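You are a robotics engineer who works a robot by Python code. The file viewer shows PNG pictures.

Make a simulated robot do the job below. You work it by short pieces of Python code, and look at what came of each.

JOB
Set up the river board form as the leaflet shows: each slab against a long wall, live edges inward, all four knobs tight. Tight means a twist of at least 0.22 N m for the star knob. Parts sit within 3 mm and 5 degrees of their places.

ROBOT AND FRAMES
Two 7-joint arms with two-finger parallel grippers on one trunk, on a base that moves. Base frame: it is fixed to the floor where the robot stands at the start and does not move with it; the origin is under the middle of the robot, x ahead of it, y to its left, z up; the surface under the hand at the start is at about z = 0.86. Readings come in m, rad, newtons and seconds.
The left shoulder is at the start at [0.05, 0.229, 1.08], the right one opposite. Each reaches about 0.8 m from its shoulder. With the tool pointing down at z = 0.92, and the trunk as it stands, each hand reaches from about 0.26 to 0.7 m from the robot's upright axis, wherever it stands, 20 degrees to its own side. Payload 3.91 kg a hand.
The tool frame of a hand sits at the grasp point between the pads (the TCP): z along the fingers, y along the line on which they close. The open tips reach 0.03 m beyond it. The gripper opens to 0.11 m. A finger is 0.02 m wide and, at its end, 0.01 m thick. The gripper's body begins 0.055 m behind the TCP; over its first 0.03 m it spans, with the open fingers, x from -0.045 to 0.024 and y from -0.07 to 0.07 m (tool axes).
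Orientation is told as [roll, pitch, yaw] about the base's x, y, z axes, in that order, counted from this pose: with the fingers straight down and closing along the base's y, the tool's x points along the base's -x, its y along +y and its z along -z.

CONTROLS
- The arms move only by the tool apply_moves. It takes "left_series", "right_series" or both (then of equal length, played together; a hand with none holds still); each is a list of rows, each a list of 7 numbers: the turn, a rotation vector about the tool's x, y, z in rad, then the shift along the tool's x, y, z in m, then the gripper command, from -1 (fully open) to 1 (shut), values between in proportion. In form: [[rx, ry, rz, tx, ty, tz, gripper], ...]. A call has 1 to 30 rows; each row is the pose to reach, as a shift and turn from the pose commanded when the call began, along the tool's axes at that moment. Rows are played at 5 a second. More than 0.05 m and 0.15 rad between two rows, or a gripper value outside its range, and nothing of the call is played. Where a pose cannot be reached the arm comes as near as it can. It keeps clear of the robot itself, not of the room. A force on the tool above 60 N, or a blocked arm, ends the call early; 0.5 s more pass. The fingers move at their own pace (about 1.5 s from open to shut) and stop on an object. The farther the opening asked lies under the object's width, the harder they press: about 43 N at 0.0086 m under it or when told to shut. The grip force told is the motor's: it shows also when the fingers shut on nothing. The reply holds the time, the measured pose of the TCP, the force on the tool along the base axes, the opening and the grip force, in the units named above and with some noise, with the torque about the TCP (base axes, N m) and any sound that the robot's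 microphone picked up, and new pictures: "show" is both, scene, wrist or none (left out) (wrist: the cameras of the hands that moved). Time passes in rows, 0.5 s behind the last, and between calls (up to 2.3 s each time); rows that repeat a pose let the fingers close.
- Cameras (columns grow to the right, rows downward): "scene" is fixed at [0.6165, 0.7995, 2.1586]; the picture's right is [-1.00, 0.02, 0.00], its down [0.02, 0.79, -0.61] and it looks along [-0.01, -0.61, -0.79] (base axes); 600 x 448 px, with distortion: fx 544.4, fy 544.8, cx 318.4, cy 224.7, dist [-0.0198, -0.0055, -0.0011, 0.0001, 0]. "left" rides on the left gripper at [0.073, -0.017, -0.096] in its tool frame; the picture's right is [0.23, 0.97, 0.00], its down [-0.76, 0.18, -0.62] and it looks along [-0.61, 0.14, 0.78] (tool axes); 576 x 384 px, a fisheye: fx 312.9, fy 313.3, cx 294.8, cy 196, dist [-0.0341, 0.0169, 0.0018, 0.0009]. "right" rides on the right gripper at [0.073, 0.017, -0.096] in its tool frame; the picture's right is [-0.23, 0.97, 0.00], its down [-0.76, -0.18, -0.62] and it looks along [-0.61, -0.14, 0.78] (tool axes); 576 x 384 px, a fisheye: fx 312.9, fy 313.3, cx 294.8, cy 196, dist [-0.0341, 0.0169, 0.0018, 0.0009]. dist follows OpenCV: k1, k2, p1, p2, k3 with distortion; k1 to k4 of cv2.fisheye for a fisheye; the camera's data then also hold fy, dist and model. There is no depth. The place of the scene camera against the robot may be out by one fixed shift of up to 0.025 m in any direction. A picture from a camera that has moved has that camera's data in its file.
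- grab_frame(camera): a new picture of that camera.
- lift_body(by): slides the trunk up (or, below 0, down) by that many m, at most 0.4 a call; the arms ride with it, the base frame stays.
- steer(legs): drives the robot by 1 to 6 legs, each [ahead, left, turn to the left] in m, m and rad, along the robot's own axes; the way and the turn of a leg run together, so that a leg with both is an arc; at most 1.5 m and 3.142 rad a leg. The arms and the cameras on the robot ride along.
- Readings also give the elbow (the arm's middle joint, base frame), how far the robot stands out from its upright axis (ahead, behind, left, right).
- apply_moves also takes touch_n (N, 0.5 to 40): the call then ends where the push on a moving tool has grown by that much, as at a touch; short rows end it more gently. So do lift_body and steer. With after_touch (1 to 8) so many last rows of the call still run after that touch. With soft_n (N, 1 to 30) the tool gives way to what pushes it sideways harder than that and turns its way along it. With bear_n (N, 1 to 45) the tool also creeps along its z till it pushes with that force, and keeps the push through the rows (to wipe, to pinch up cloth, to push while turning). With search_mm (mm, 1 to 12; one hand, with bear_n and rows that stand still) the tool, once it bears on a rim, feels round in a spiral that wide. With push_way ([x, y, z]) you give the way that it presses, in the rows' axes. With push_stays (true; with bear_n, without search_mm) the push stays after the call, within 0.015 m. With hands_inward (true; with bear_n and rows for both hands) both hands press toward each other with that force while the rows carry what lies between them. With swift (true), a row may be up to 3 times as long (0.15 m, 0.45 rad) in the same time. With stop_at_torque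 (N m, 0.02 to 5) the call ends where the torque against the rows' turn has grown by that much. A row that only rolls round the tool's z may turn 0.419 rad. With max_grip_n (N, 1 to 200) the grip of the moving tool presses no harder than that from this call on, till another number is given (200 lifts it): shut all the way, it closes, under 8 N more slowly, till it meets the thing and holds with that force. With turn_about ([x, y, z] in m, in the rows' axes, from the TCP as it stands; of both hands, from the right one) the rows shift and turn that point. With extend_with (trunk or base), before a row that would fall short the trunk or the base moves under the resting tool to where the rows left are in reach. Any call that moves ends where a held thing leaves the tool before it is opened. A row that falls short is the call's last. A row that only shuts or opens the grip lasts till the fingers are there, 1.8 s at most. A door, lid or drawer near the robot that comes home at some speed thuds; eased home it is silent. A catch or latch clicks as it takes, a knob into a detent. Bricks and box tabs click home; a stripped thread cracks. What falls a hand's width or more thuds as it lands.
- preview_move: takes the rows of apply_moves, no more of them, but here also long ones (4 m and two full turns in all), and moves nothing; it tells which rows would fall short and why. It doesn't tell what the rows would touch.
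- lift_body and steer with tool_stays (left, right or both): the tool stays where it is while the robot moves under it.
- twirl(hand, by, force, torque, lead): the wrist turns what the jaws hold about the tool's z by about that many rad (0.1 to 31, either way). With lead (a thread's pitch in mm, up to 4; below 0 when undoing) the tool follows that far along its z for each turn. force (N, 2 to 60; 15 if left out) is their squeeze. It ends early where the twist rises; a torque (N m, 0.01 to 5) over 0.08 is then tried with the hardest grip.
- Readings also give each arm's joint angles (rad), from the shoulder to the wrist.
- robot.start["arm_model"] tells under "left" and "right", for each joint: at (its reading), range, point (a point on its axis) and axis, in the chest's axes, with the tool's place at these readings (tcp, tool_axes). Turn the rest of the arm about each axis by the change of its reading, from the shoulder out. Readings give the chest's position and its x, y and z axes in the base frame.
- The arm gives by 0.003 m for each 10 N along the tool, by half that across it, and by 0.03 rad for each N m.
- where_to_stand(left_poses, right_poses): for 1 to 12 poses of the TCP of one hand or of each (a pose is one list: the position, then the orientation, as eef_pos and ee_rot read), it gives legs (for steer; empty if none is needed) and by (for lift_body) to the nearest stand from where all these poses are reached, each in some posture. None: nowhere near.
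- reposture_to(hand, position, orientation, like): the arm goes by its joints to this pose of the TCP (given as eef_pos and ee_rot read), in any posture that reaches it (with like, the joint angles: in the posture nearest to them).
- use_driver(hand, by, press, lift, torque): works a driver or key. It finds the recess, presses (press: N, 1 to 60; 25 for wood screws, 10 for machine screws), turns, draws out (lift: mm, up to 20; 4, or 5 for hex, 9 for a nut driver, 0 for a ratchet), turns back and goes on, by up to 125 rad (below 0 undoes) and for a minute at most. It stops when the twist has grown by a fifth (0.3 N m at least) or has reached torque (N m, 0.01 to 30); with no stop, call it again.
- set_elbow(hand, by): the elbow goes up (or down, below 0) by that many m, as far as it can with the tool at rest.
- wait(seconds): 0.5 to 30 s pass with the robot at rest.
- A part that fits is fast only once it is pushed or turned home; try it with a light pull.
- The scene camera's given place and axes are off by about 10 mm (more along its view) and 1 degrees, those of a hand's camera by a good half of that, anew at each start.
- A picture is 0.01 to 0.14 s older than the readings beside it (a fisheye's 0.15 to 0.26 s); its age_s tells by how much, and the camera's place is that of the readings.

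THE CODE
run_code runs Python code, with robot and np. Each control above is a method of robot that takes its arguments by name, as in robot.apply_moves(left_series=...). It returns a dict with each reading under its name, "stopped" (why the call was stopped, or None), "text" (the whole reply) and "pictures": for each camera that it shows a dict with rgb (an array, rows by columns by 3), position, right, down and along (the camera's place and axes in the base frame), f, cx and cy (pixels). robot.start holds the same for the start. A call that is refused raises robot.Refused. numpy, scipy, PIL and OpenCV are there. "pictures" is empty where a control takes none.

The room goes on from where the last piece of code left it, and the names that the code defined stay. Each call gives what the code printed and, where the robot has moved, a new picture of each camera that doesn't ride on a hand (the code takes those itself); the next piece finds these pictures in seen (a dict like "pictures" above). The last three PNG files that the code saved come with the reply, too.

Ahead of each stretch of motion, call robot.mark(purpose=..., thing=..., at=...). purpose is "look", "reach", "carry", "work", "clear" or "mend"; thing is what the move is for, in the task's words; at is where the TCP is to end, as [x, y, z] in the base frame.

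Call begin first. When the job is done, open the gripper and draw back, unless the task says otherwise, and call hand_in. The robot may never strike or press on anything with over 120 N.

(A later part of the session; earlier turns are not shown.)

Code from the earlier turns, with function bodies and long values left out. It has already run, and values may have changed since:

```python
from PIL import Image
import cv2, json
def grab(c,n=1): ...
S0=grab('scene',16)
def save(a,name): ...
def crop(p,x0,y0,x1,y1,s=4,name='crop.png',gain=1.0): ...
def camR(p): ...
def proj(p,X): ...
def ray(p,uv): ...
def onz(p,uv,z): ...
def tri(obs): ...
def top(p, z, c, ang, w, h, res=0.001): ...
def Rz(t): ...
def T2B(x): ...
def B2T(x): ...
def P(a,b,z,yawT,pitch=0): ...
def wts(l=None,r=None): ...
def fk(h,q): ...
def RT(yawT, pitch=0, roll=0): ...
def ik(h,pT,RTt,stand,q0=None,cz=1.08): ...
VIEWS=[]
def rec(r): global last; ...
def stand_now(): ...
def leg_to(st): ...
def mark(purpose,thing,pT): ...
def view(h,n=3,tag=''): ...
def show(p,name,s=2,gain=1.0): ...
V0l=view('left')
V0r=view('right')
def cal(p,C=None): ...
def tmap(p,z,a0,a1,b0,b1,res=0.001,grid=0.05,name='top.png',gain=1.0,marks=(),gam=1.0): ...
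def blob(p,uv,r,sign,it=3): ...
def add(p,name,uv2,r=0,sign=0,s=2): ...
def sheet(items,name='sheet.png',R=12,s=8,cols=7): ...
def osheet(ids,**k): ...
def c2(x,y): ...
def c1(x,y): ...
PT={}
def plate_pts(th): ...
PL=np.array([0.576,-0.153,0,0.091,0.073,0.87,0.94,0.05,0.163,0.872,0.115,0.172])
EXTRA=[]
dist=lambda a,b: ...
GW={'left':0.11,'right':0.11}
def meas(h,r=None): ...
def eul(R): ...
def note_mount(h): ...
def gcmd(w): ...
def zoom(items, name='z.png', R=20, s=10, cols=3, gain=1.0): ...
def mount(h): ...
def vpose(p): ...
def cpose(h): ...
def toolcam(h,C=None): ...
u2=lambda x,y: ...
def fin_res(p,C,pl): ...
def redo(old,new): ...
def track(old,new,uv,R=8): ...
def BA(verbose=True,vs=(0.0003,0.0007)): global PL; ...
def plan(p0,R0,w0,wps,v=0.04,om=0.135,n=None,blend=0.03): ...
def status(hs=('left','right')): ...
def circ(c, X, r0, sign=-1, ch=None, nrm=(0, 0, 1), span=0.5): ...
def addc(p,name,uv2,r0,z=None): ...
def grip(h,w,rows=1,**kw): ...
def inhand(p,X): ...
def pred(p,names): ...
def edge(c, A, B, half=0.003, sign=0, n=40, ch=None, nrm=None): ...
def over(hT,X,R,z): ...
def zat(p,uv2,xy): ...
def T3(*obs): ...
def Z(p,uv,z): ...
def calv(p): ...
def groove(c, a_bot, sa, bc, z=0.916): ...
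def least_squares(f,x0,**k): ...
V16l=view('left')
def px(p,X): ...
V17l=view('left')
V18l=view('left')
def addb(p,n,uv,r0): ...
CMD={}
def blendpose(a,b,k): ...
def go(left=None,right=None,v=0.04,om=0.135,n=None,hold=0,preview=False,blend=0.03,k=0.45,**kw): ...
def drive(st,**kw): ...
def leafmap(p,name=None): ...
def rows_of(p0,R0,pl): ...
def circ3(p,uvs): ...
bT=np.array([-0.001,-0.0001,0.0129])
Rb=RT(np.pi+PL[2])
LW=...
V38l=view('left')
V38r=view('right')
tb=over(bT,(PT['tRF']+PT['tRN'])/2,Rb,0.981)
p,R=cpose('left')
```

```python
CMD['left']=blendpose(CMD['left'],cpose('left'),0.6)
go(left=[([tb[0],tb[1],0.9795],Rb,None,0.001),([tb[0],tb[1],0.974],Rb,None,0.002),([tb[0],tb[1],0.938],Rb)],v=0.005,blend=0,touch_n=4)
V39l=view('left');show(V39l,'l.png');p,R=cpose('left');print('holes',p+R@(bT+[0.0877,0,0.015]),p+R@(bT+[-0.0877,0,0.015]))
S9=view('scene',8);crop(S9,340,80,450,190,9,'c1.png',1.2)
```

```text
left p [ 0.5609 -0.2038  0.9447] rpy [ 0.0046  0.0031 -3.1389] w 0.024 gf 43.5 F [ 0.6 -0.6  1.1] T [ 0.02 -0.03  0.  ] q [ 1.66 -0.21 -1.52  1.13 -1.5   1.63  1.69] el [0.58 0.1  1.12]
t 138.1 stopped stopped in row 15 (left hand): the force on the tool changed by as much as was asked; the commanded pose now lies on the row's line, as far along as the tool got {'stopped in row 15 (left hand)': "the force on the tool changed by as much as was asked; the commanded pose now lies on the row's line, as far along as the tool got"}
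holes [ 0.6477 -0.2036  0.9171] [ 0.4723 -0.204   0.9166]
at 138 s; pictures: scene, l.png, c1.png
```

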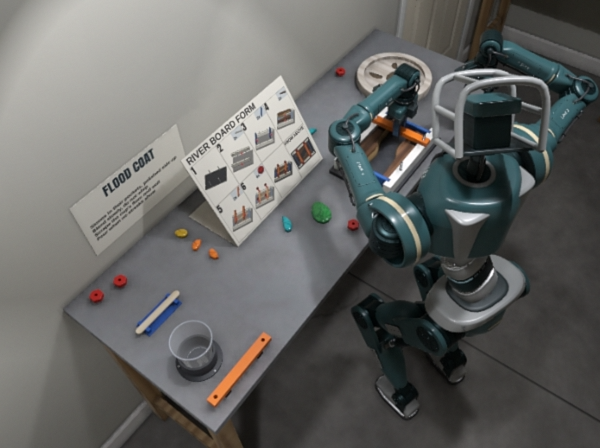

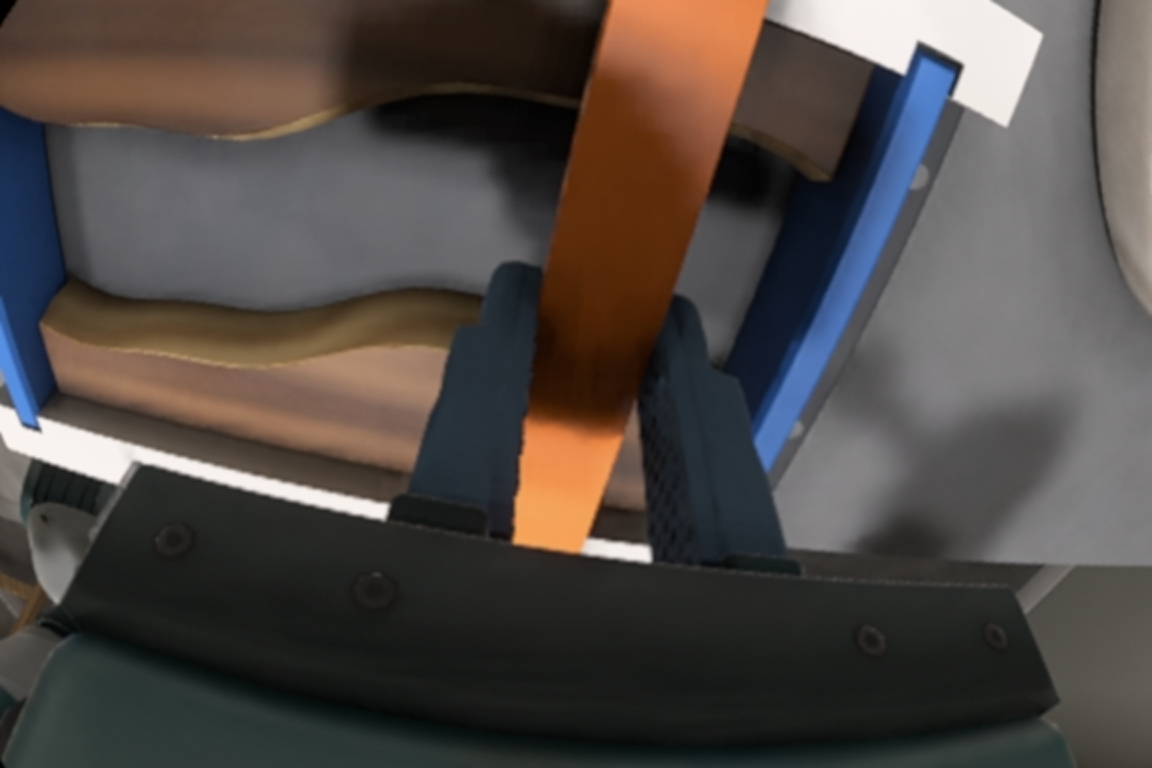

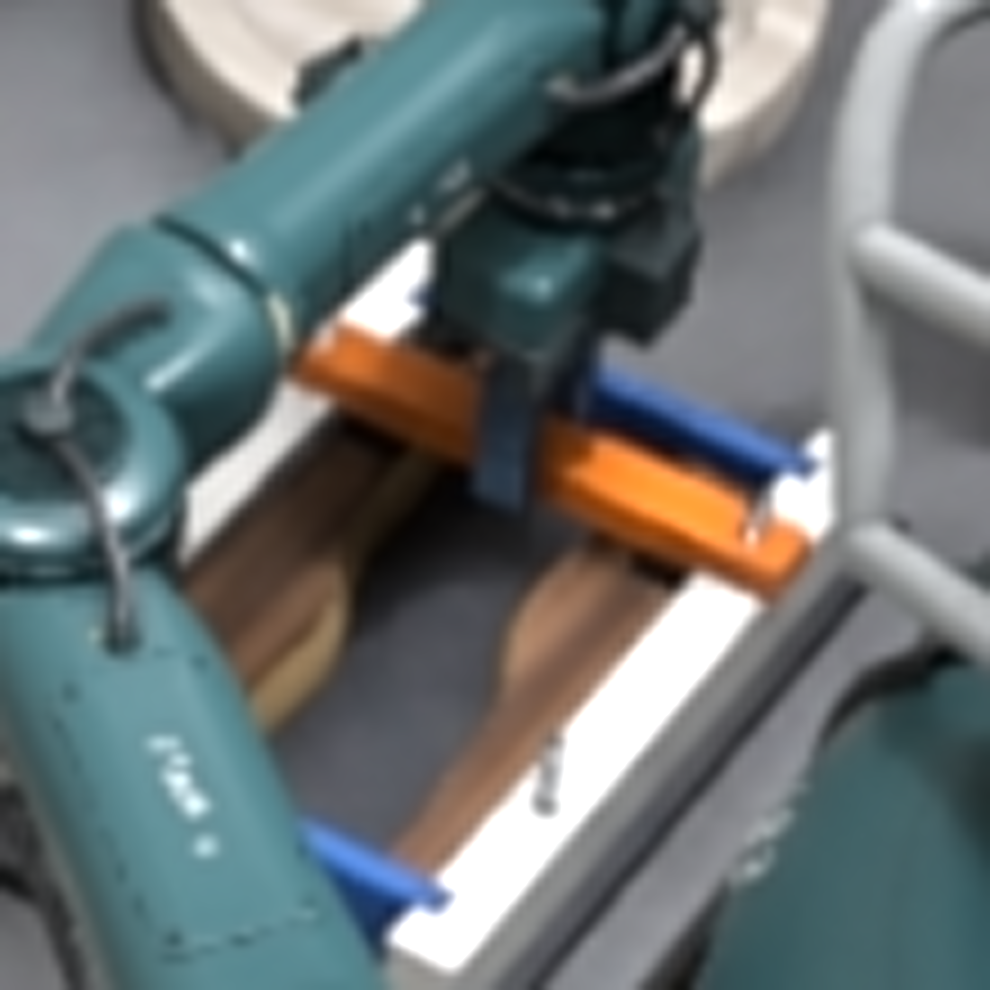

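```python
p,R=cpose('left')
mark('clear','clamp bar',p+[0,0,0.05])
grip('left',0.046)
b1=(PT['bar1R']+PT['bar1L'])/2;d=PT['bar1L']-PT['bar1R'];yb1=np.arctan2(d[1],d[0]);u1=d/np.linalg.norm(d)
gb=b1-0.03*u1;gb[2]=0.902
mark('reach','second clamp bar',gb)
LW=[(p+[0,0,0.045],None,None,0.025),((0.565,-0.1,1.0),None),((0.56,0.35,1.0),RT(2.2)),((gb[0],0.58,0.99),RT(yb1)),(gb+[0,-0.01,0.06],None,None,0.03)]
go(left=LW,preview=True,hold=2,v=0.043)
go(left=LW,hold=2,v=0.043)
V40l=view('left');show(V40l,'l.png');print(pred(V40l,['bar1R','bar1L']))
```

```text
left p [ 0.5606 -0.2041  0.9438] rpy [ 0.0049  0.0017 -3.1377] w 0.0458 gf 0.0 F [-0.  -0.1  0.5] T [0.02 0.01 0.  ] q [ 1.66 -0.21 -1.52  1.13 -1.5   1.63  1.69] el [0.58 0.1  1.12]
t 138.6 stopped None {'left_mean force': [0.23, -0.59, 0.12], 'right_mean force': [-0.14, 0.35, 0.11]}
25 every row is in reach
left p [0.4695 0.6485 0.964 ] rpy [-0.0018 -0.0027  1.5783] w 0.0458 gf 0.0 F [ 1.  -0.3  0.1] T [-0.02  0.04  0.  ] q [ 1.49  2.44 -1.35  1.82 -1.47  1.72 -1.82] el [0.19 0.55 1.11]
t 144.1 stopped None {'left_mean force': [0.41, -0.21, -0.07], 'right_mean force': [-0.27, 0.01, -0.3]}
{'bar1R': array([634.7,  85.4]), 'bar1L': array([523., 521.])}
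at 144 s; pictures: scene, l.png
```

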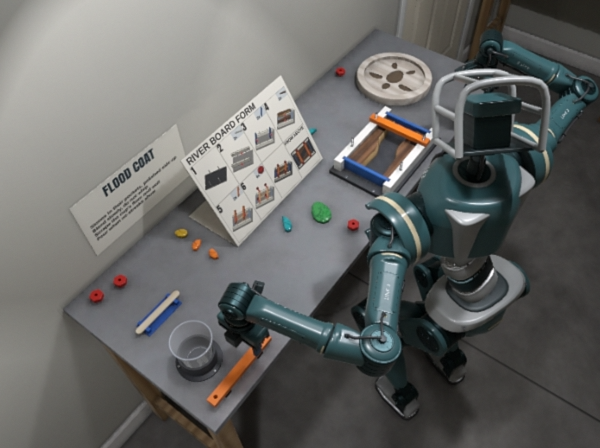

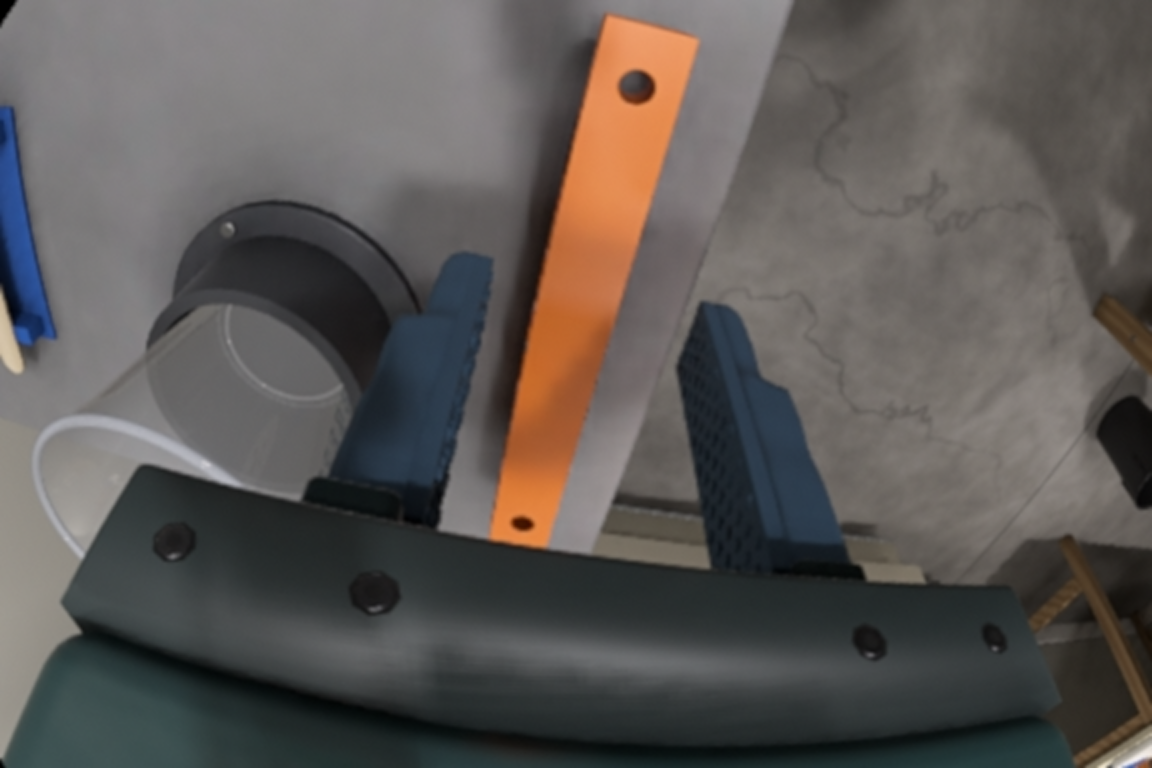

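```python
addc(V40l,'bar1R',(636,87),0.0045);addc(V40l,'bar1L',(522,523),0.0045)
print('cup rim',[Z(V40l,uv,0.96).round(3) for uv in[(36,470),(100,420),(205,466),(80,552)]])
BA(['bar1R','bar1L'])
b1=(PT['bar1R']+PT['bar1L'])/2;d=PT['bar1L']-PT['bar1R'];yb1=np.arctan2(d[1],d[0]);u1=d/np.linalg.norm(d)
gb=b1-0.03*u1;gb[2]=0.902
go(left=[(gb+[0,0,0.03],RT(yb1)),(gb,None)],v=0.02,blend=0.01)
grip('left',0.0)
V41l=view('left');show(V41l,'l.png')
hT=inhand(V41l,PT['bar1R']);tc=dict(toolcam('left'),rgb=V41l['rgb']);print(hT);hT=circ(tc,hT,0.0045)[0];print(hT)
col=V41l['rgb'][...,0]-V41l['rgb'][...,2]
for y in(-0.0125,0.0125): print(edge(tc,[0.065,y,hT[2]],[0.015,y,hT[2]],0.003,ch=col))
```

```text
bar1R [0.4679 0.6023 0.8898] r 0.00482 e 7e-05 was [0.4684 0.602  0.8898]
bar1L [0.4671 0.7792 0.8898] r 0.00459 e 0.00031 was [0.4669 0.7775 0.8898]
cup rim [array([0.639, 0.726, 0.96 ]), array([0.595, 0.691, 0.96 ]), array([0.561, 0.698, 0.96 ]), array([0.638, 0.771, 0.96 ])]
cost 110.0 nobs 103
left [-0.0003 -0.0007  0.0021 -0.0089 -0.0013 -0.0006] sd [0.0002 0.0007 0.0008 0.0014 0.0009 0.0007]
right [ 0.0035 -0.006  -0.0016  0.0031 -0.0217 -0.0041] sd [0.0003 0.0007 0.0008 0.0014 0.0013 0.0009]
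scene [ 0.016  -0.0078  0.0214  0.0193  0.0073  0.0027] sd [0.0035 0.0044 0.0019 0.0027 0.0022 0.0014]
PL [ 0.5595 -0.1345  0.0002  0.0878  0.0701  0.8752  0.9488  0.0502  0.1573  0.8751  0.1088  0.1646] 
 sd [0.0001 0.0001 0.0008 0.0001 0.0001 0.0011 0.001  0.0001 0.0002 0.0011 0.0003 0.0003]
bar1L [0.4672 0.7778 0.8902] [0.0004 0.0004 0.0011]
bar1R [0.468  0.6021 0.8901] [0.0003 0.0003 0.0011]
bad [(1, 'bLN', array([ 1. , -0.5])), (1, 'bLF', array([ 0.9, -1. ])), (1, 'cLN', array([-0.2,  1.2])), (2, 'bLF', array([ 1.1, -0.3])), (9, 'cRN', array([1.3, 0.7])), (30, 'tRF', array([-0.6, -1. ]))]
dv big {2: array([ 0.0121, -0.0054, -0.0038,  0.0016, -0.0111,  0.0118]), 3: array([ 0.0098, -0.004 , -0.0035, -0.    , -0.0093,  0.0151]), 30: array([-0.0004,  0.0003, -0.0002,  0.0005, -0.0004,  0.0015])}
left p [0.4689 0.6589 0.9024] rpy [-0.0005 -0.0023  1.5701] w 0.0458 gf 0.0 F [0.1 0.7 0.9] T [ 0.02 -0.03 -0.01] q [ 1.55  2.44 -1.54  1.8  -1.56  1.58 -1.86] el [0.19 0.55 1.09]
t 145.8 stopped None {}
left p [0.4689 0.6589 0.9024] rpy [-0.0008 -0.0026  1.57  ] w 0.0242 gf 43.0 F [-0.  -1.   0.4] T [ 0.01 -0.01  0.01] q [ 1.55  2.44 -1.54  1.8  -1.56  1.58 -1.86] el [0.19 0.55 1.09]
t 146.5 stopped None {'left_mean force': [-0.1, -0.09, 0.0], 'right_mean force': [0.05, 0.25, -0.01]}
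[0.0568 0.0008 0.0122]
[ 0.0573 -0.0001  0.0122]
(array([ 0.065 , -0.0129,  0.0122]), array([ 0.015 , -0.0126,  0.0122]), np.float64(3.541146300806317e-05))
(array([0.065 , 0.0123, 0.0122]), array([0.015 , 0.0126, 0.0122]), np.float64(2.6228555633167067e-05))
at 147 s; pictures: scene, l.png
```

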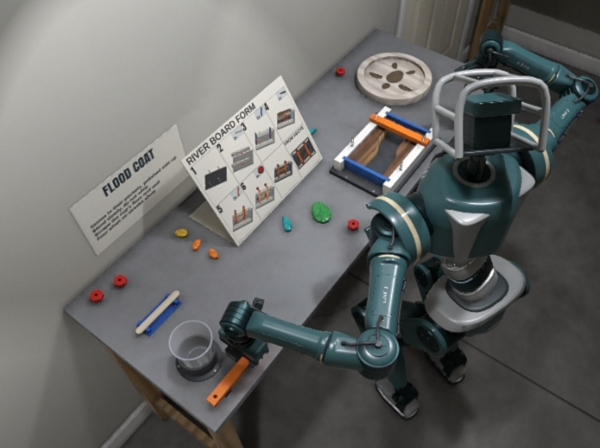

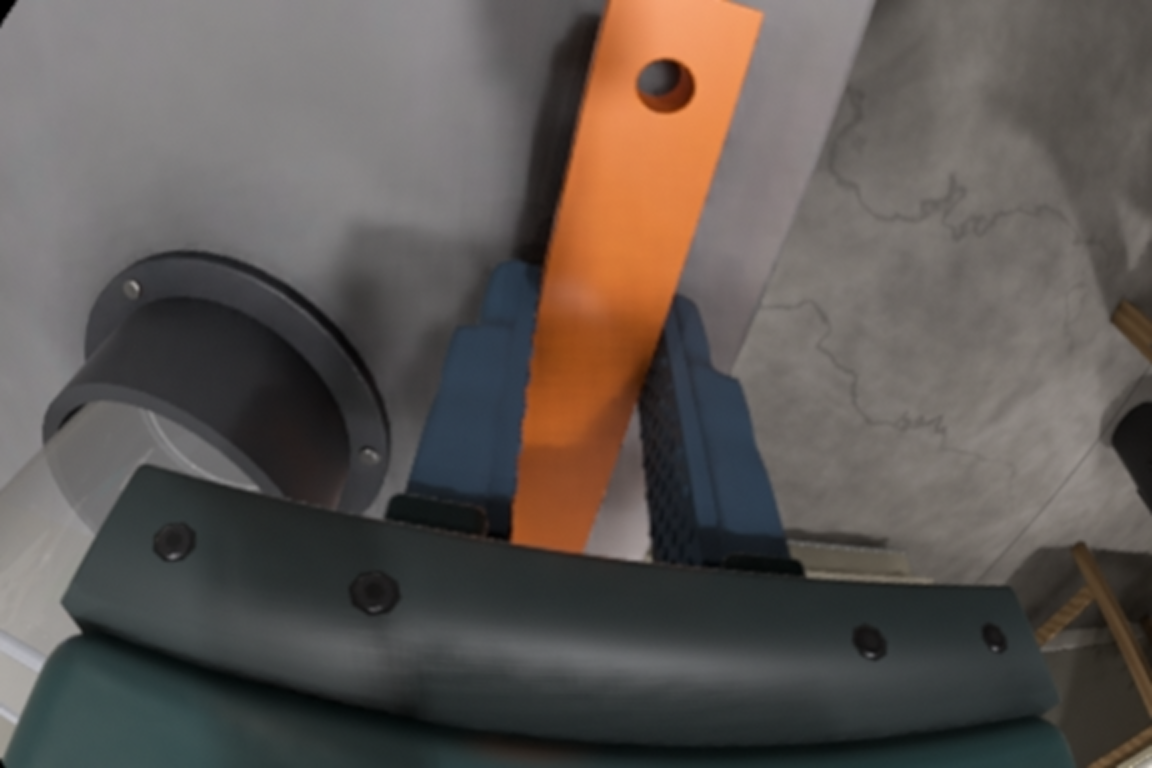

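```python
Rb=RT(np.pi+PL[2]+0.001);tb=over(hT,PT['tLF'],Rb,0.9825);print(tb)
mark('carry','second clamp bar',[tb[0],tb[1],0.944])
p,R=CMD['left']
LW=[(p+[-0.002,-0.003,0.045],None,None,0.025),((0.475,0.58,1.0),RT(1.65)),((0.585,0.35,1.005),RT(2.5)),((tb[0],0.06,1.003),Rb),((tb[0],tb[1]+0.02,0.998),None,None,0.03),(tb,None,None,0.01)]
go(left=LW,preview=True,hold=2,v=0.043)
go(left=LW,hold=2,v=0.043)
V42l=view('left');show(V42l,'l.png');p,R=cpose('left');print('holes',p+R@(hT+[0,0,0.015]),p+R@(hT+[-0.1755,0,0.015]),PT['tLF'],PT['tLN']);print(pred(V42l,['tLF','tRF','tRN','sLF','sLN']))
```

```text
[ 0.59   -0.0646  0.9825]
26 every row is in reach
left p [ 0.5901 -0.0637  0.9833] rpy [-0.0019 -0.0032 -3.1368] w 0.0242 gf 42.4 F [-0.5 -0.6  0.6] T [-0.01 -0.03  0.  ] q [ 1.7   0.26 -1.44  1.66 -1.43  1.72  1.77] el [0.63 0.23 1.13]
t 152.2 stopped None {'left_mean force': [-0.05, 0.13, -0.97], 'right_mean force': [0.18, 0.28, 0.0]}
holes [ 0.6473 -0.0632  0.956 ] [ 0.4718 -0.0641  0.9565] [ 0.6473 -0.0643  0.9488] [ 0.4718 -0.0644  0.9488]
{'tLF': array([658.1,  69.2]), 'tRF': array([1106. ,  258.5]), 'tRN': array([846.1, 615.9]), 'sLF': array([350.7, 100.1]), 'sLN': array([338.6, 341.8])}
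at 152 s; pictures: scene, l.png
```

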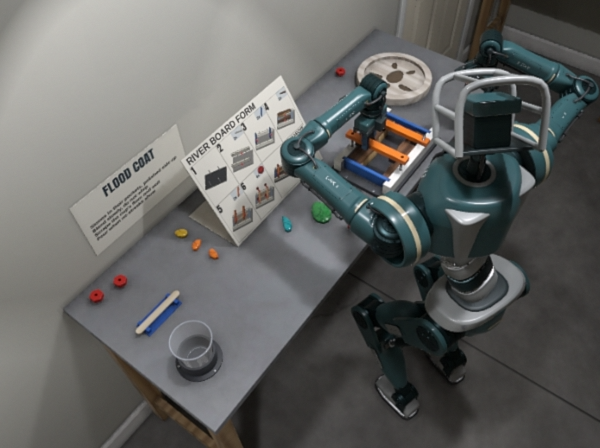

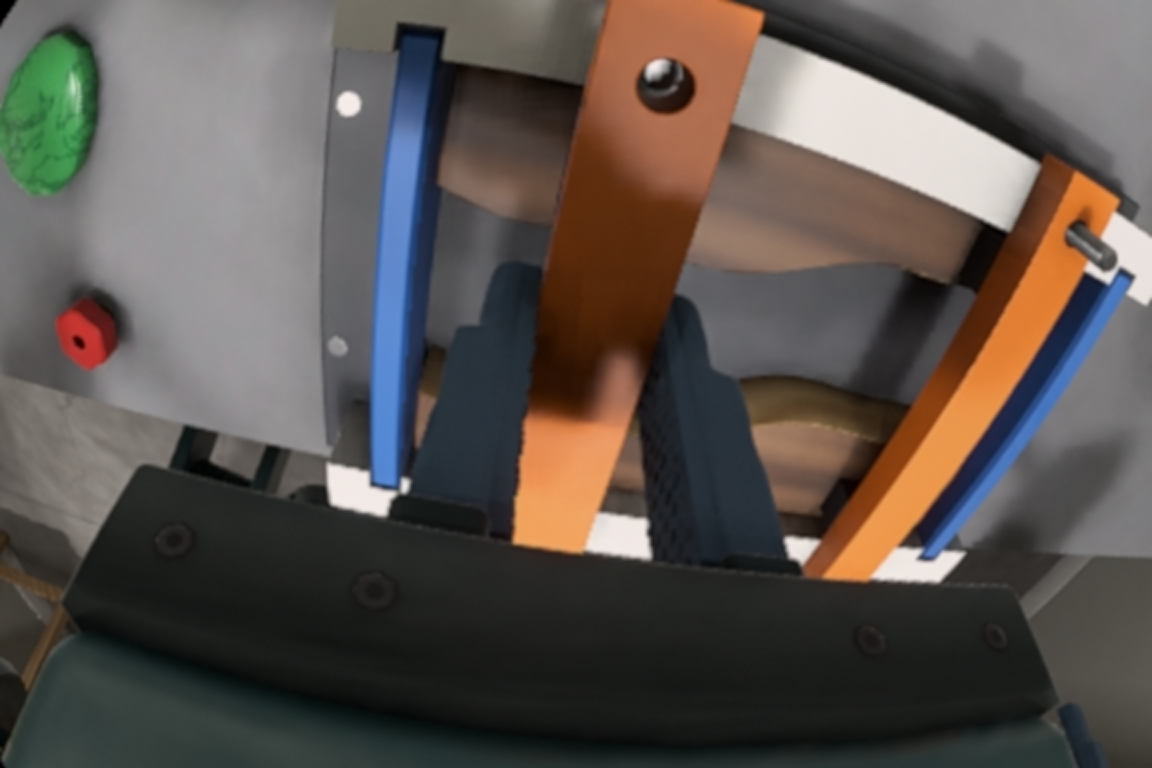

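```python
addb(V42l,'sLF',(349,104),0.0045);addb(V42l,'sLN',(337,347),0.0045);addc(V42l,'k1',(79,342),0.004)
go(left=[([tb[0]-0.0003,tb[1]+0.0002,0.979],Rb,None,0.002),([tb[0]-0.0003,tb[1]+0.0002,0.938],Rb)],v=0.005,blend=0,touch_n=4)
V43l=view('left');show(V43l,'l.png');p,R=cpose('left');print('holes',p+R@(hT+[0,0,0.015]),p+R@(hT+[-0.1755,0,0.015]))
zoom([(V16l,(1082,188)),(V18l,(378,115)),(V42l,(88,335)),(V0r,(567,348)),(V0l,(20,120)),(V17l,(1120,240))],R=30,s=7,gain=1.3)
```

```text
sLF (array([0.6083, 0.0236, 0.8751]), np.float64(0.00448103006193334), np.float64(0.00013777532631556151)) [0.6096 0.0229 0.8751]
sLN (array([0.507 , 0.0236, 0.8751]), np.float64(0.0044437968779636175), np.float64(0.0002878502604716764)) [0.5093 0.0228 0.8751]
k1 [0.4848 0.1691 0.8817] r 0.00374 e 0.00047 was [0.4877 0.1662 0.8817]
left p [ 0.5913 -0.0645  0.9437] rpy [ 0.0016 -0.0016 -3.136 ] w 0.0242 gf 44.0 F [-0.4  0.2  0.6] T [-0.02 -0.07  0.01] q [ 1.63  0.27 -1.49  1.69 -1.5   1.66  1.78] el [0.63 0.23 1.11]
t 155.2 stopped stopped in row 13 (left hand): the force on the tool changed by as much as was asked; the commanded pose now lies on the row's line, as far along as the tool got {'stopped in row 13 (left hand)': "the force on the tool changed by as much as was asked; the commanded pose now lies on the row's line, as far along as the tool got"}
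holes [ 0.6485 -0.0641  0.9165] [ 0.473  -0.0651  0.9168]
at 155 s; pictures: scene, l.png, z.png
```

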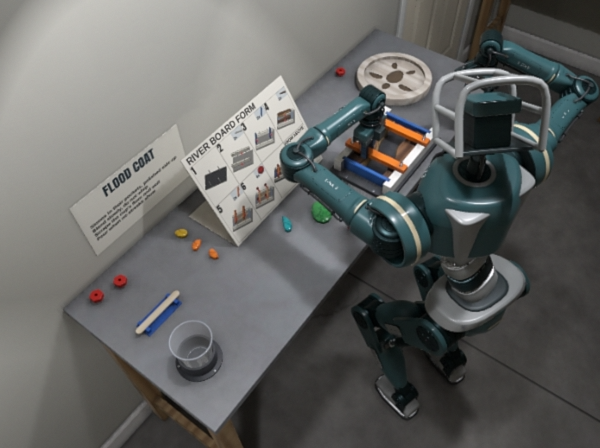

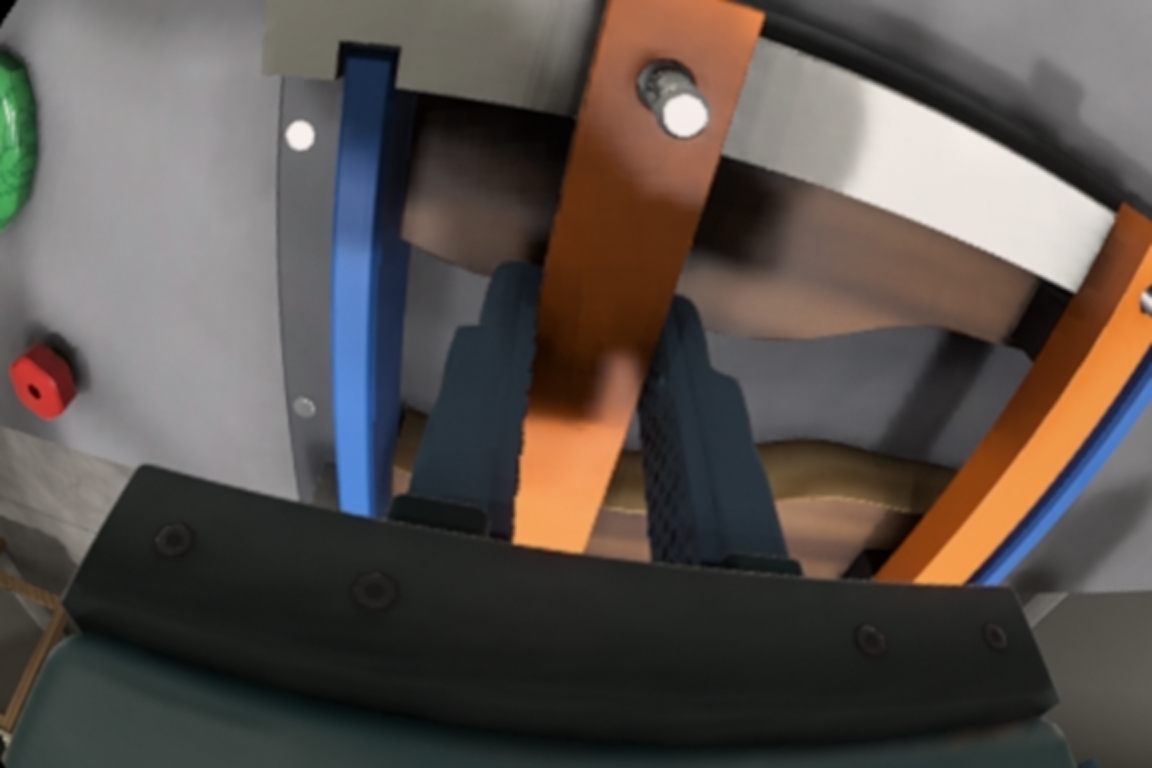

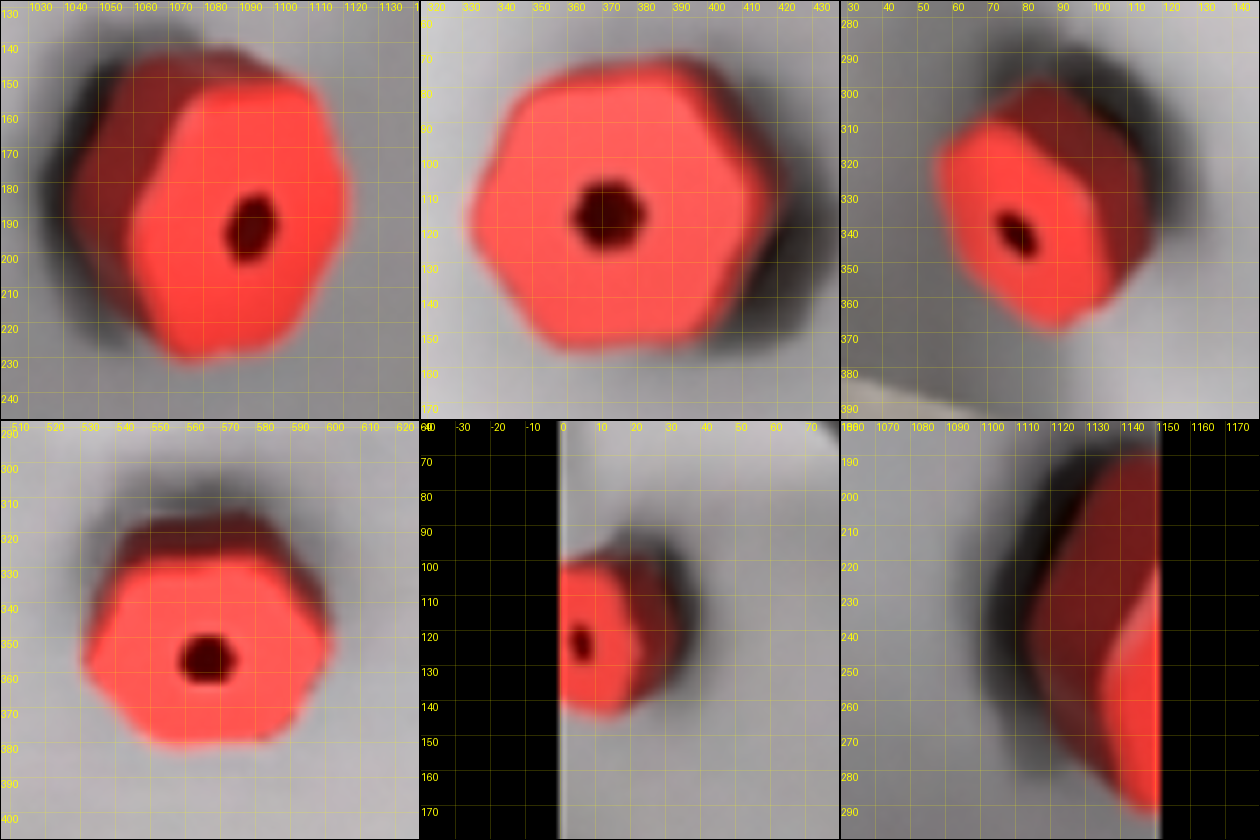

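```python
V42l['loose']=3
EXTRA.append(lambda p,C,pl:np.array([p['k4'][2]-p['k1'][2]])/0.0003)
BA(['k1','k2','k3','k4'])
ZK=PT['k1'][2]
Sall=dict(S0);Sall['rgb']=np.mean([v['rgb'] for v in VIEWS if v['hand']=='scene'],0)
def kmap(p,k,z=None,r=0.03): 
    X=PT[k] if isinstance(k,str) else k
    return tmap(p,ZK if z is None else z,X[0]-r,X[0]+r,X[1]-r,X[1]+r,r/200,0.01,None,gain=1.3,marks=[X])
def tile(ims,name,cols=3):
    W,H=ims[0].size;im=Image.new('RGB',(W*min(cols,len(ims)),H*((len(ims)+cols-1)//cols)))
    for i,x in enumerate(ims): im.paste(x,(W*(i%cols),H*(i//cols)))
    im.save(name)
tile([kmap(V18l,'k1'),kmap(V16l,'k1'),kmap(Sall,'k1'),kmap(Sall,'k2'),kmap(Sall,'k3'),kmap(Sall,'k4')],'m1.png')
print(zat(V16l,(1041,182),Z(V16l,(1058,196),ZK)),zat(V42l,(116,338),Z(V42l,(105,358),ZK)))
```

```text
cost 127.5 nobs 106
left [-0.0002 -0.0009  0.0019 -0.0072 -0.0007 -0.0001] sd [0.0002 0.0007 0.0008 0.0014 0.0008 0.0007]
right [ 0.0035 -0.006  -0.0017  0.0033 -0.0216 -0.0042] sd [0.0003 0.0007 0.0008 0.0014 0.0013 0.0009]
scene [ 0.0123 -0.0094  0.022   0.0203  0.0049  0.0028] sd [0.0035 0.0048 0.002  0.003  0.0022 0.0015]
PL [ 0.5595 -0.1345 -0.      0.0877  0.0701  0.8753  0.9489  0.0501  0.1573  0.8752  0.1088  0.1646] 
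 sd [0.0001 0.0001 0.0008 0.0001 0.0001 0.0011 0.001  0.0001 0.0002 0.001  0.0003 0.0003]
k1 [0.4878 0.1663 0.8818] [0.0003 0.0003 0.0011]
k2 [0.8963 0.6907 0.8818] [0.0012 0.0009 0.0011]
k3 [0.9124 0.7591 0.8818] [0.0012 0.001  0.0011]
k4 [ 0.913  -0.3909  0.8815] [0.0022 0.0021 0.0011]
bad [(1, 'bLN', array([ 1. , -0.5])), (1, 'bLF', array([ 0.9, -1.1])), (1, 'cLN', array([-0.2,  1.3])), (2, 'bLF', array([ 1.1, -0.3])), (5, 'k4', array([0.2, 1. ])), (9, 'cRN', array([1.3, 0.6])), (26, 'k4', array([-0.3,  1. ])), (30, 'tRF', array([-0.6, -1. ]))]
dv big {2: array([ 0.0121, -0.0052, -0.0038,  0.0005, -0.0116,  0.0112]), 3: array([ 0.0097, -0.0039, -0.0034, -0.0002, -0.0093,  0.0151]), 30: array([-0.0005,  0.0004, -0.0001,  0.0005, -0.0003,  0.0015]), 62: array([-0.    , -0.0015,  0.0009, -0.0016, -0.0017, -0.0014])}
[0.495  0.1487 0.8698] [0.4801 0.1545 0.8678]
at 155 s; pictures: m1.png
```

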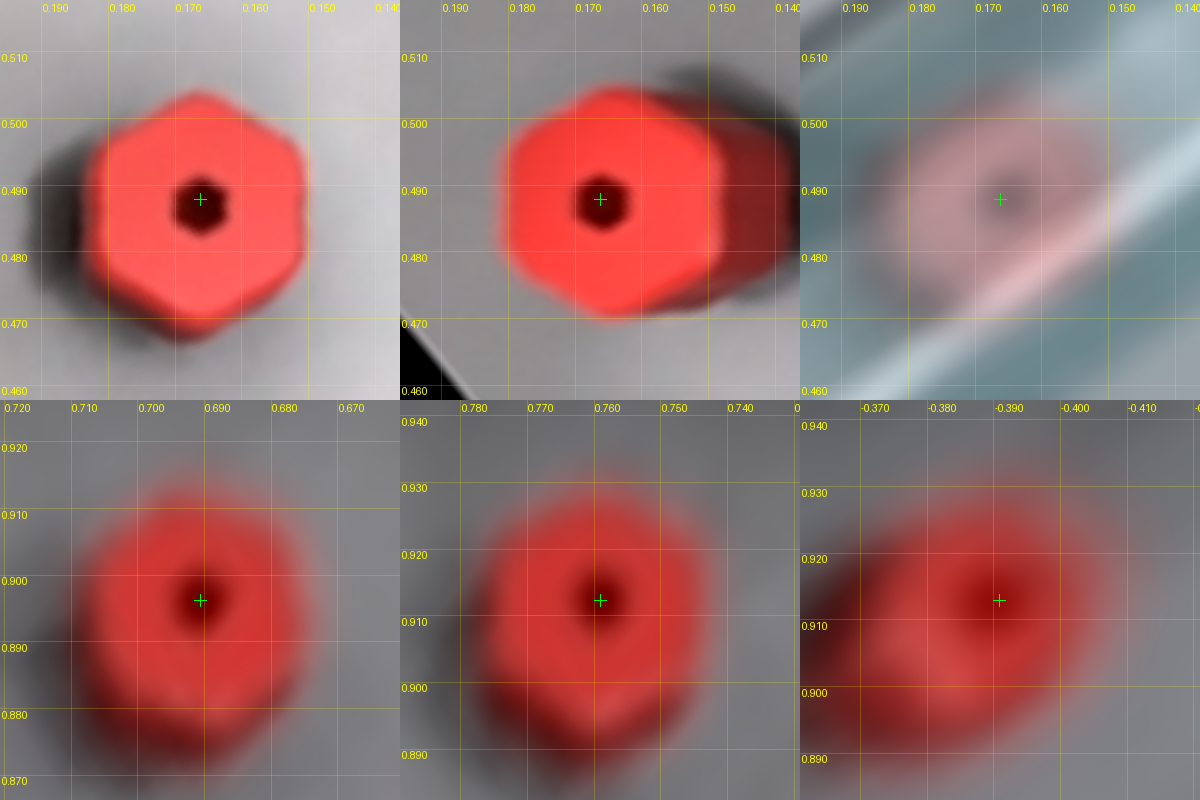

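```python
p,R=cpose('left')
mark('clear','second clamp bar',p+[0,0,0.06])
grip('left',0.048)
k2=PT['k2'].copy();k1=PT['k1'].copy()
mark('reach','star knobs',[k2[0],k2[1],0.896])
go(left=[(p+[0,0,0.045],None,None,0.025),((0.60,0.04,1.02),RT(1.75),0.055)],om=0.143)
drive((0.21,0.45,-0.35))
LW=[((0.78,0.63,1.0),RT(0.6)),((k2[0]-0.015,k2[1],0.955),RT(0.14))]
RW=[((0.47,0.14,1.0),RT(-2*np.pi/3),0.055),((k1[0],k1[1],0.955),None)]
go(left=LW,right=RW,preview=True,hold=2,om=0.143)
```

```text
left p [ 0.5911 -0.0645  0.9436] rpy [ 0.0014 -0.0016 -3.1362] w 0.048 gf 0.0 F [ 0.  -1.4  0.5] T [-0.    0.04 -0.01] q [ 1.63  0.27 -1.49  1.69 -1.5   1.66  1.78] el [0.63 0.23 1.11]
t 156.1 stopped None {'left_mean force': [0.25, -0.21, 0.08], 'right_mean force': [-0.19, -0.13, 0.05]}
left p [0.5991 0.0394 1.0192] rpy [-0.002   0.004   1.7462] w 0.0553 gf 0.0 F [ 0.7 -0.1 -0.4] T [-0.01 -0.01 -0.02] q [ 1.77  0.59 -1.39  1.92 -1.31  1.78  0.33] el [0.62 0.33 1.14]
t 159.3 stopped None {}
[ 0.209   0.4511 -0.346 ]
left p [0.6076 0.4171 1.0195] rpy [-0.0002  0.0041  1.7474] w 0.0553 gf 0.1 F [-0.3  0.3 -0.2] T [-0.04 -0.    0.01] q [ 1.77  0.59 -1.39  1.92 -1.31  1.78  0.33] el [0.63 0.71 1.14]
right p [ 0.4078 -0.0031  1.0206] rpy [ 0.0036  0.0005 -1.9058] w 0.0594 gf 0.0 F [ 0.4  1.  -0.2] T [-0.05  0.    0.03] q [ 1.72  1.4  -1.29  2.07 -1.34  1.92 -0.87] el [ 0.14 -0.09  1.1 ]
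t 162.8 stopped None {}
14 every row is in reach
at 163 s; pictures: scene
```

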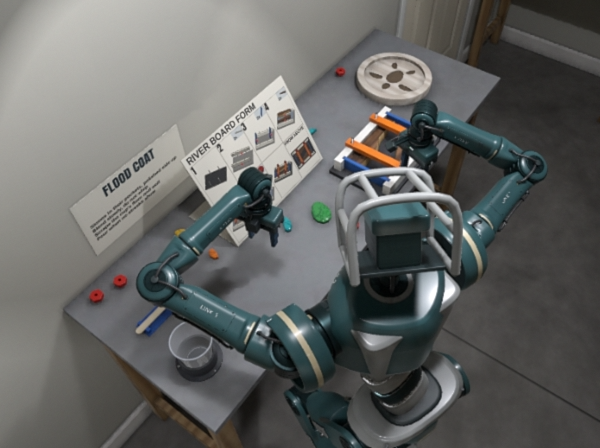

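```python
go(left=LW,right=RW,hold=2,om=0.143)
V44l=view('left');V44r=view('right');show(V44l,'l.png');show(V44r,'r.png');print(pred(V44l,['k2','k3']),pred(V44r,['k1']))
tile([kmap(V44l,'k2'),kmap(V44l,'k3'),kmap(V44r,'k1')],'m1.png')
```

```text
left p [0.8802 0.6892 0.9552] rpy [ 0.0027 -0.0006  0.1424] w 0.0553 gf 0.1 F [ 0.3 -0.  -0.5] T [ 0.05  0.02 -0.01] q [ 1.63  0.91 -1.46  1.01 -1.62  1.73 -2.55] el [0.6 0.8 1.1]
right p [0.4888 0.1661 0.955 ] rpy [ 0.0013 -0.0035 -2.0941] w 0.0547 gf 0.1 F [ 0.1 -0.7  0.9] T [-0.   -0.01  0.  ] q [ 1.61  0.87 -1.4   2.16 -1.44  1.72 -0.09] el [ 0.3  -0.06  1.1 ]
t 166.0 stopped None {'left_mean force': [0.29, -0.09, -0.35], 'right_mean force': [-0.31, -0.03, 0.16]}
{'k2': array([573.2, 283.5]), 'k3': array([742.8, 387.6])} {'k1': array([561.8, 252.5])}
at 166 s; pictures: scene, l.png, r.png, m1.png
```

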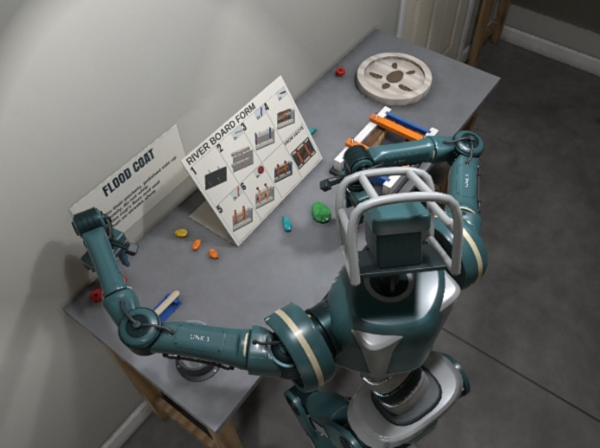

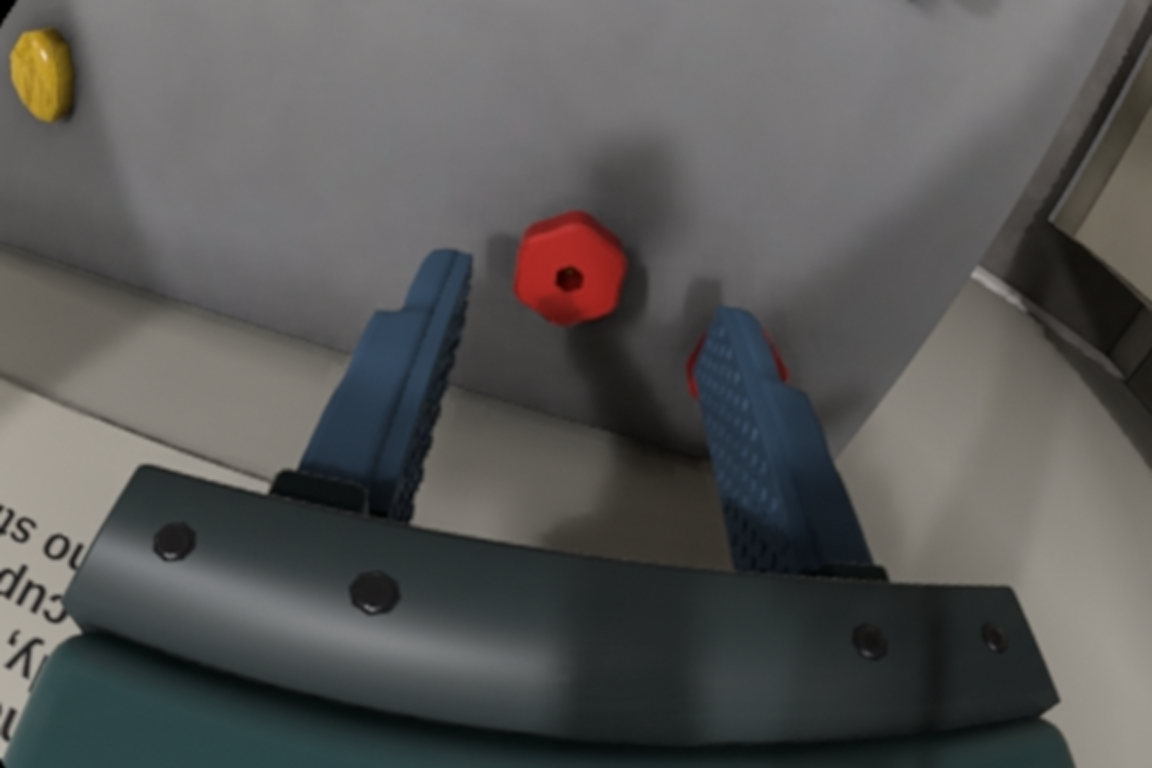

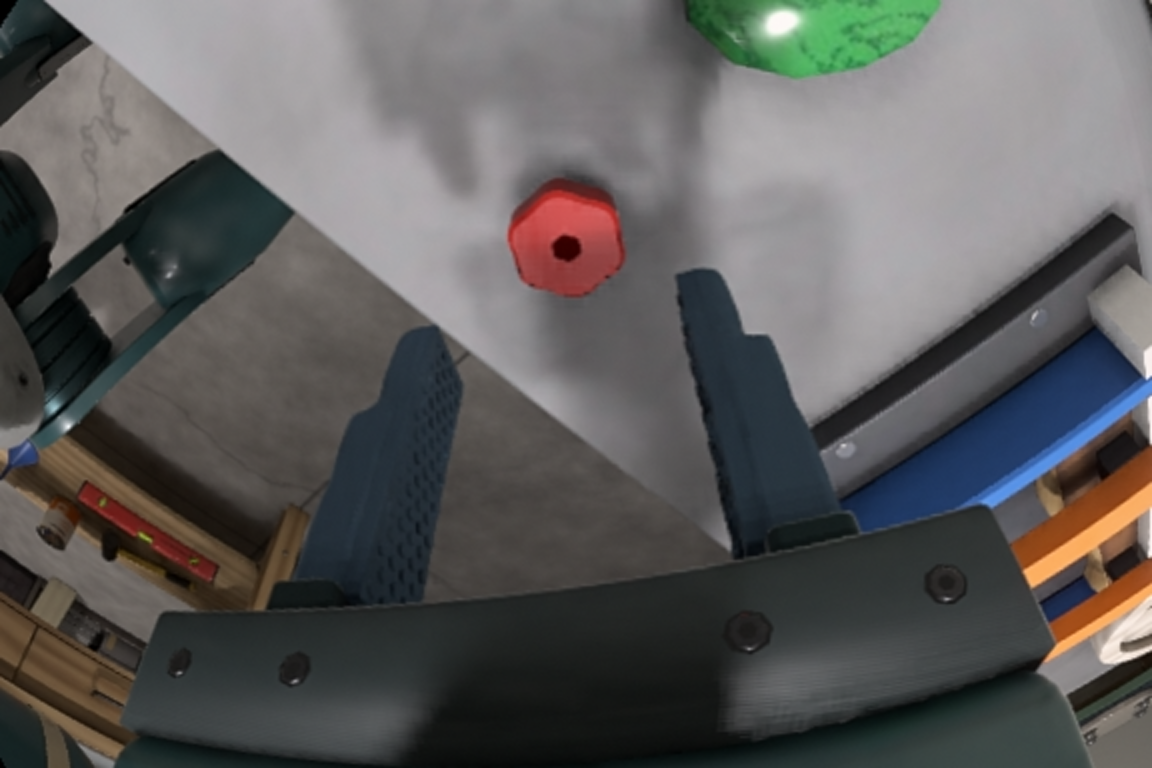

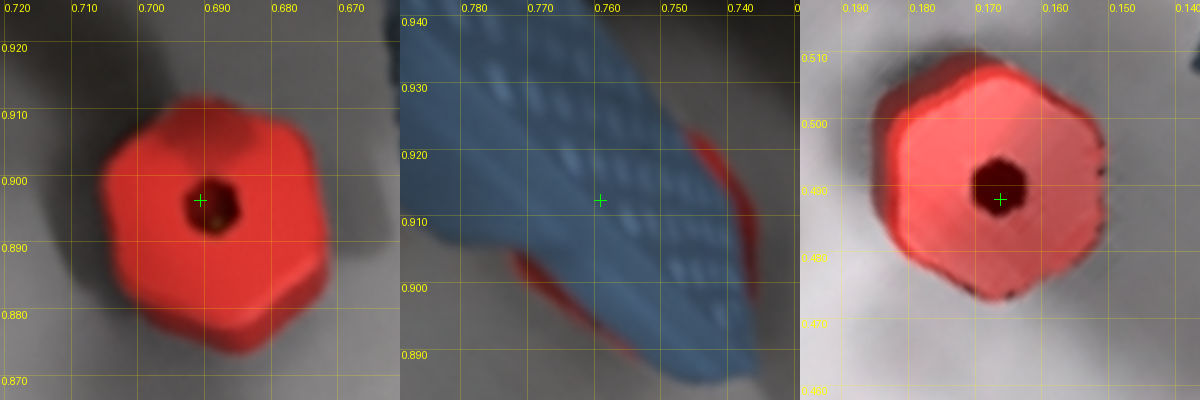

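```python
addc(V44l,'k2',(569,278),0.004);addc(V44r,'k1',(566,247),0.004)
gl=np.array([0.8952,0.6890,0.8962]);gr=np.array([0.4893,0.1664,0.8962])
go(left=[(gl+[-0.001,0,0.03],RT(0.165),0.048),(gl,None)],right=[(gr+[0,0,0.03],RT(-2*np.pi/3),0.048),(gr,None)],v=0.02,blend=0.01,hold=1)
r=rec(robot.apply_moves(left_series=[[0,0,0,0,0,0,1]],right_series=[[0,0,0,0,0,0,1]]));GW['left']=GW['right']=0.0;status()
V45l=view('left');V45r=view('right');show(V45l,'l.png');show(V45r,'r.png')
def knob_in_hand(p,z=None):
    h=p['hand'];tc=dict(toolcam(h),rgb=p['rgb']);z=vpose(p)[0][2]-ZK if z is None else z
    X=np.array([0,0,z])
    k=np.linspace(-0.008,0.008,81);G=np.stack(np.meshgrid(k,k,indexing='ij')+(np.full((81,81),z),),-1)
    m=proj(tc,G).astype(np.float32);a=cv2.remap(p['rgb'][...,0].astype(np.float32),m[...,0],m[...,1],cv2.INTER_LINEAR)
    a=cv2.GaussianBlur(a,(0,0),10);i,j=np.unravel_index(a.argmin(),a.shape)
    return circ(tc,G[i,j],0.004,ch=p['rgb'][...,0])
kl=knob_in_hand(V45l);kr=knob_in_hand(V45r);print(kl,kr)
```

```text
k2 [0.8953 0.689  0.8818] r 0.00412 e 0.00018 was [0.8963 0.6907 0.8818]
k1 [0.4897 0.1665 0.8818] r 0.00419 e 0.00016 was [0.4878 0.1663 0.8818]
left p [0.8948 0.6878 0.8972] rpy [0.0016 0.0007 0.1663] w 0.0481 gf 0.0 F [-0.6  0.6 -0.5] T [0.01 0.01 0.04] q [ 1.52  0.86 -1.48  0.92 -1.63  1.6  -2.57] el [0.62 0.79 1.08]
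right p [0.4899 0.1647 0.8966] rpy [ 0.0038  0.0049 -2.093 ] w 0.0478 gf 0.1 F [0.6 0.5 0.1] T [ 0.04 -0.01  0.01] q [ 1.51  0.89 -1.5   2.18 -1.59  1.61 -0.1 ] el [ 0.3  -0.07  1.08]
t 167.6 stopped None {}
left p [0.8947 0.6878 0.8972] rpy [0.0015 0.0005 0.1664] w 0.0334 gf 43.3 F [-0.3  0.2 -0.1] T [-0.03 -0.02  0.01] q [ 1.52  0.86 -1.48  0.92 -1.63  1.6  -2.57] el [0.62 0.79 1.08]
right p [0.4899 0.1647 0.8968] rpy [ 0.004   0.0052 -2.0931] w 0.0338 gf 42.8 F [-0.5  1.1  0.8] T [ 0.01  0.03 -0.03] q [ 1.51  0.89 -1.5   2.18 -1.59  1.61 -0.1 ] el [ 0.3  -0.07  1.08]
t 168.4 stopped None {'left_mean force': [0.34, -0.16, 0.02], 'right_mean force': [-0.14, 0.05, 0.28]}
(array([-0.0015,  0.0004,  0.0154]), np.float64(0.0042769219201591185), np.float64(0.00014693708697455902)) (array([-0.0002, -0.    ,  0.015 ]), np.float64(0.004237473282561048), np.float64(0.0002633058759152601))
at 168 s; pictures: scene, l.png, r.png
```

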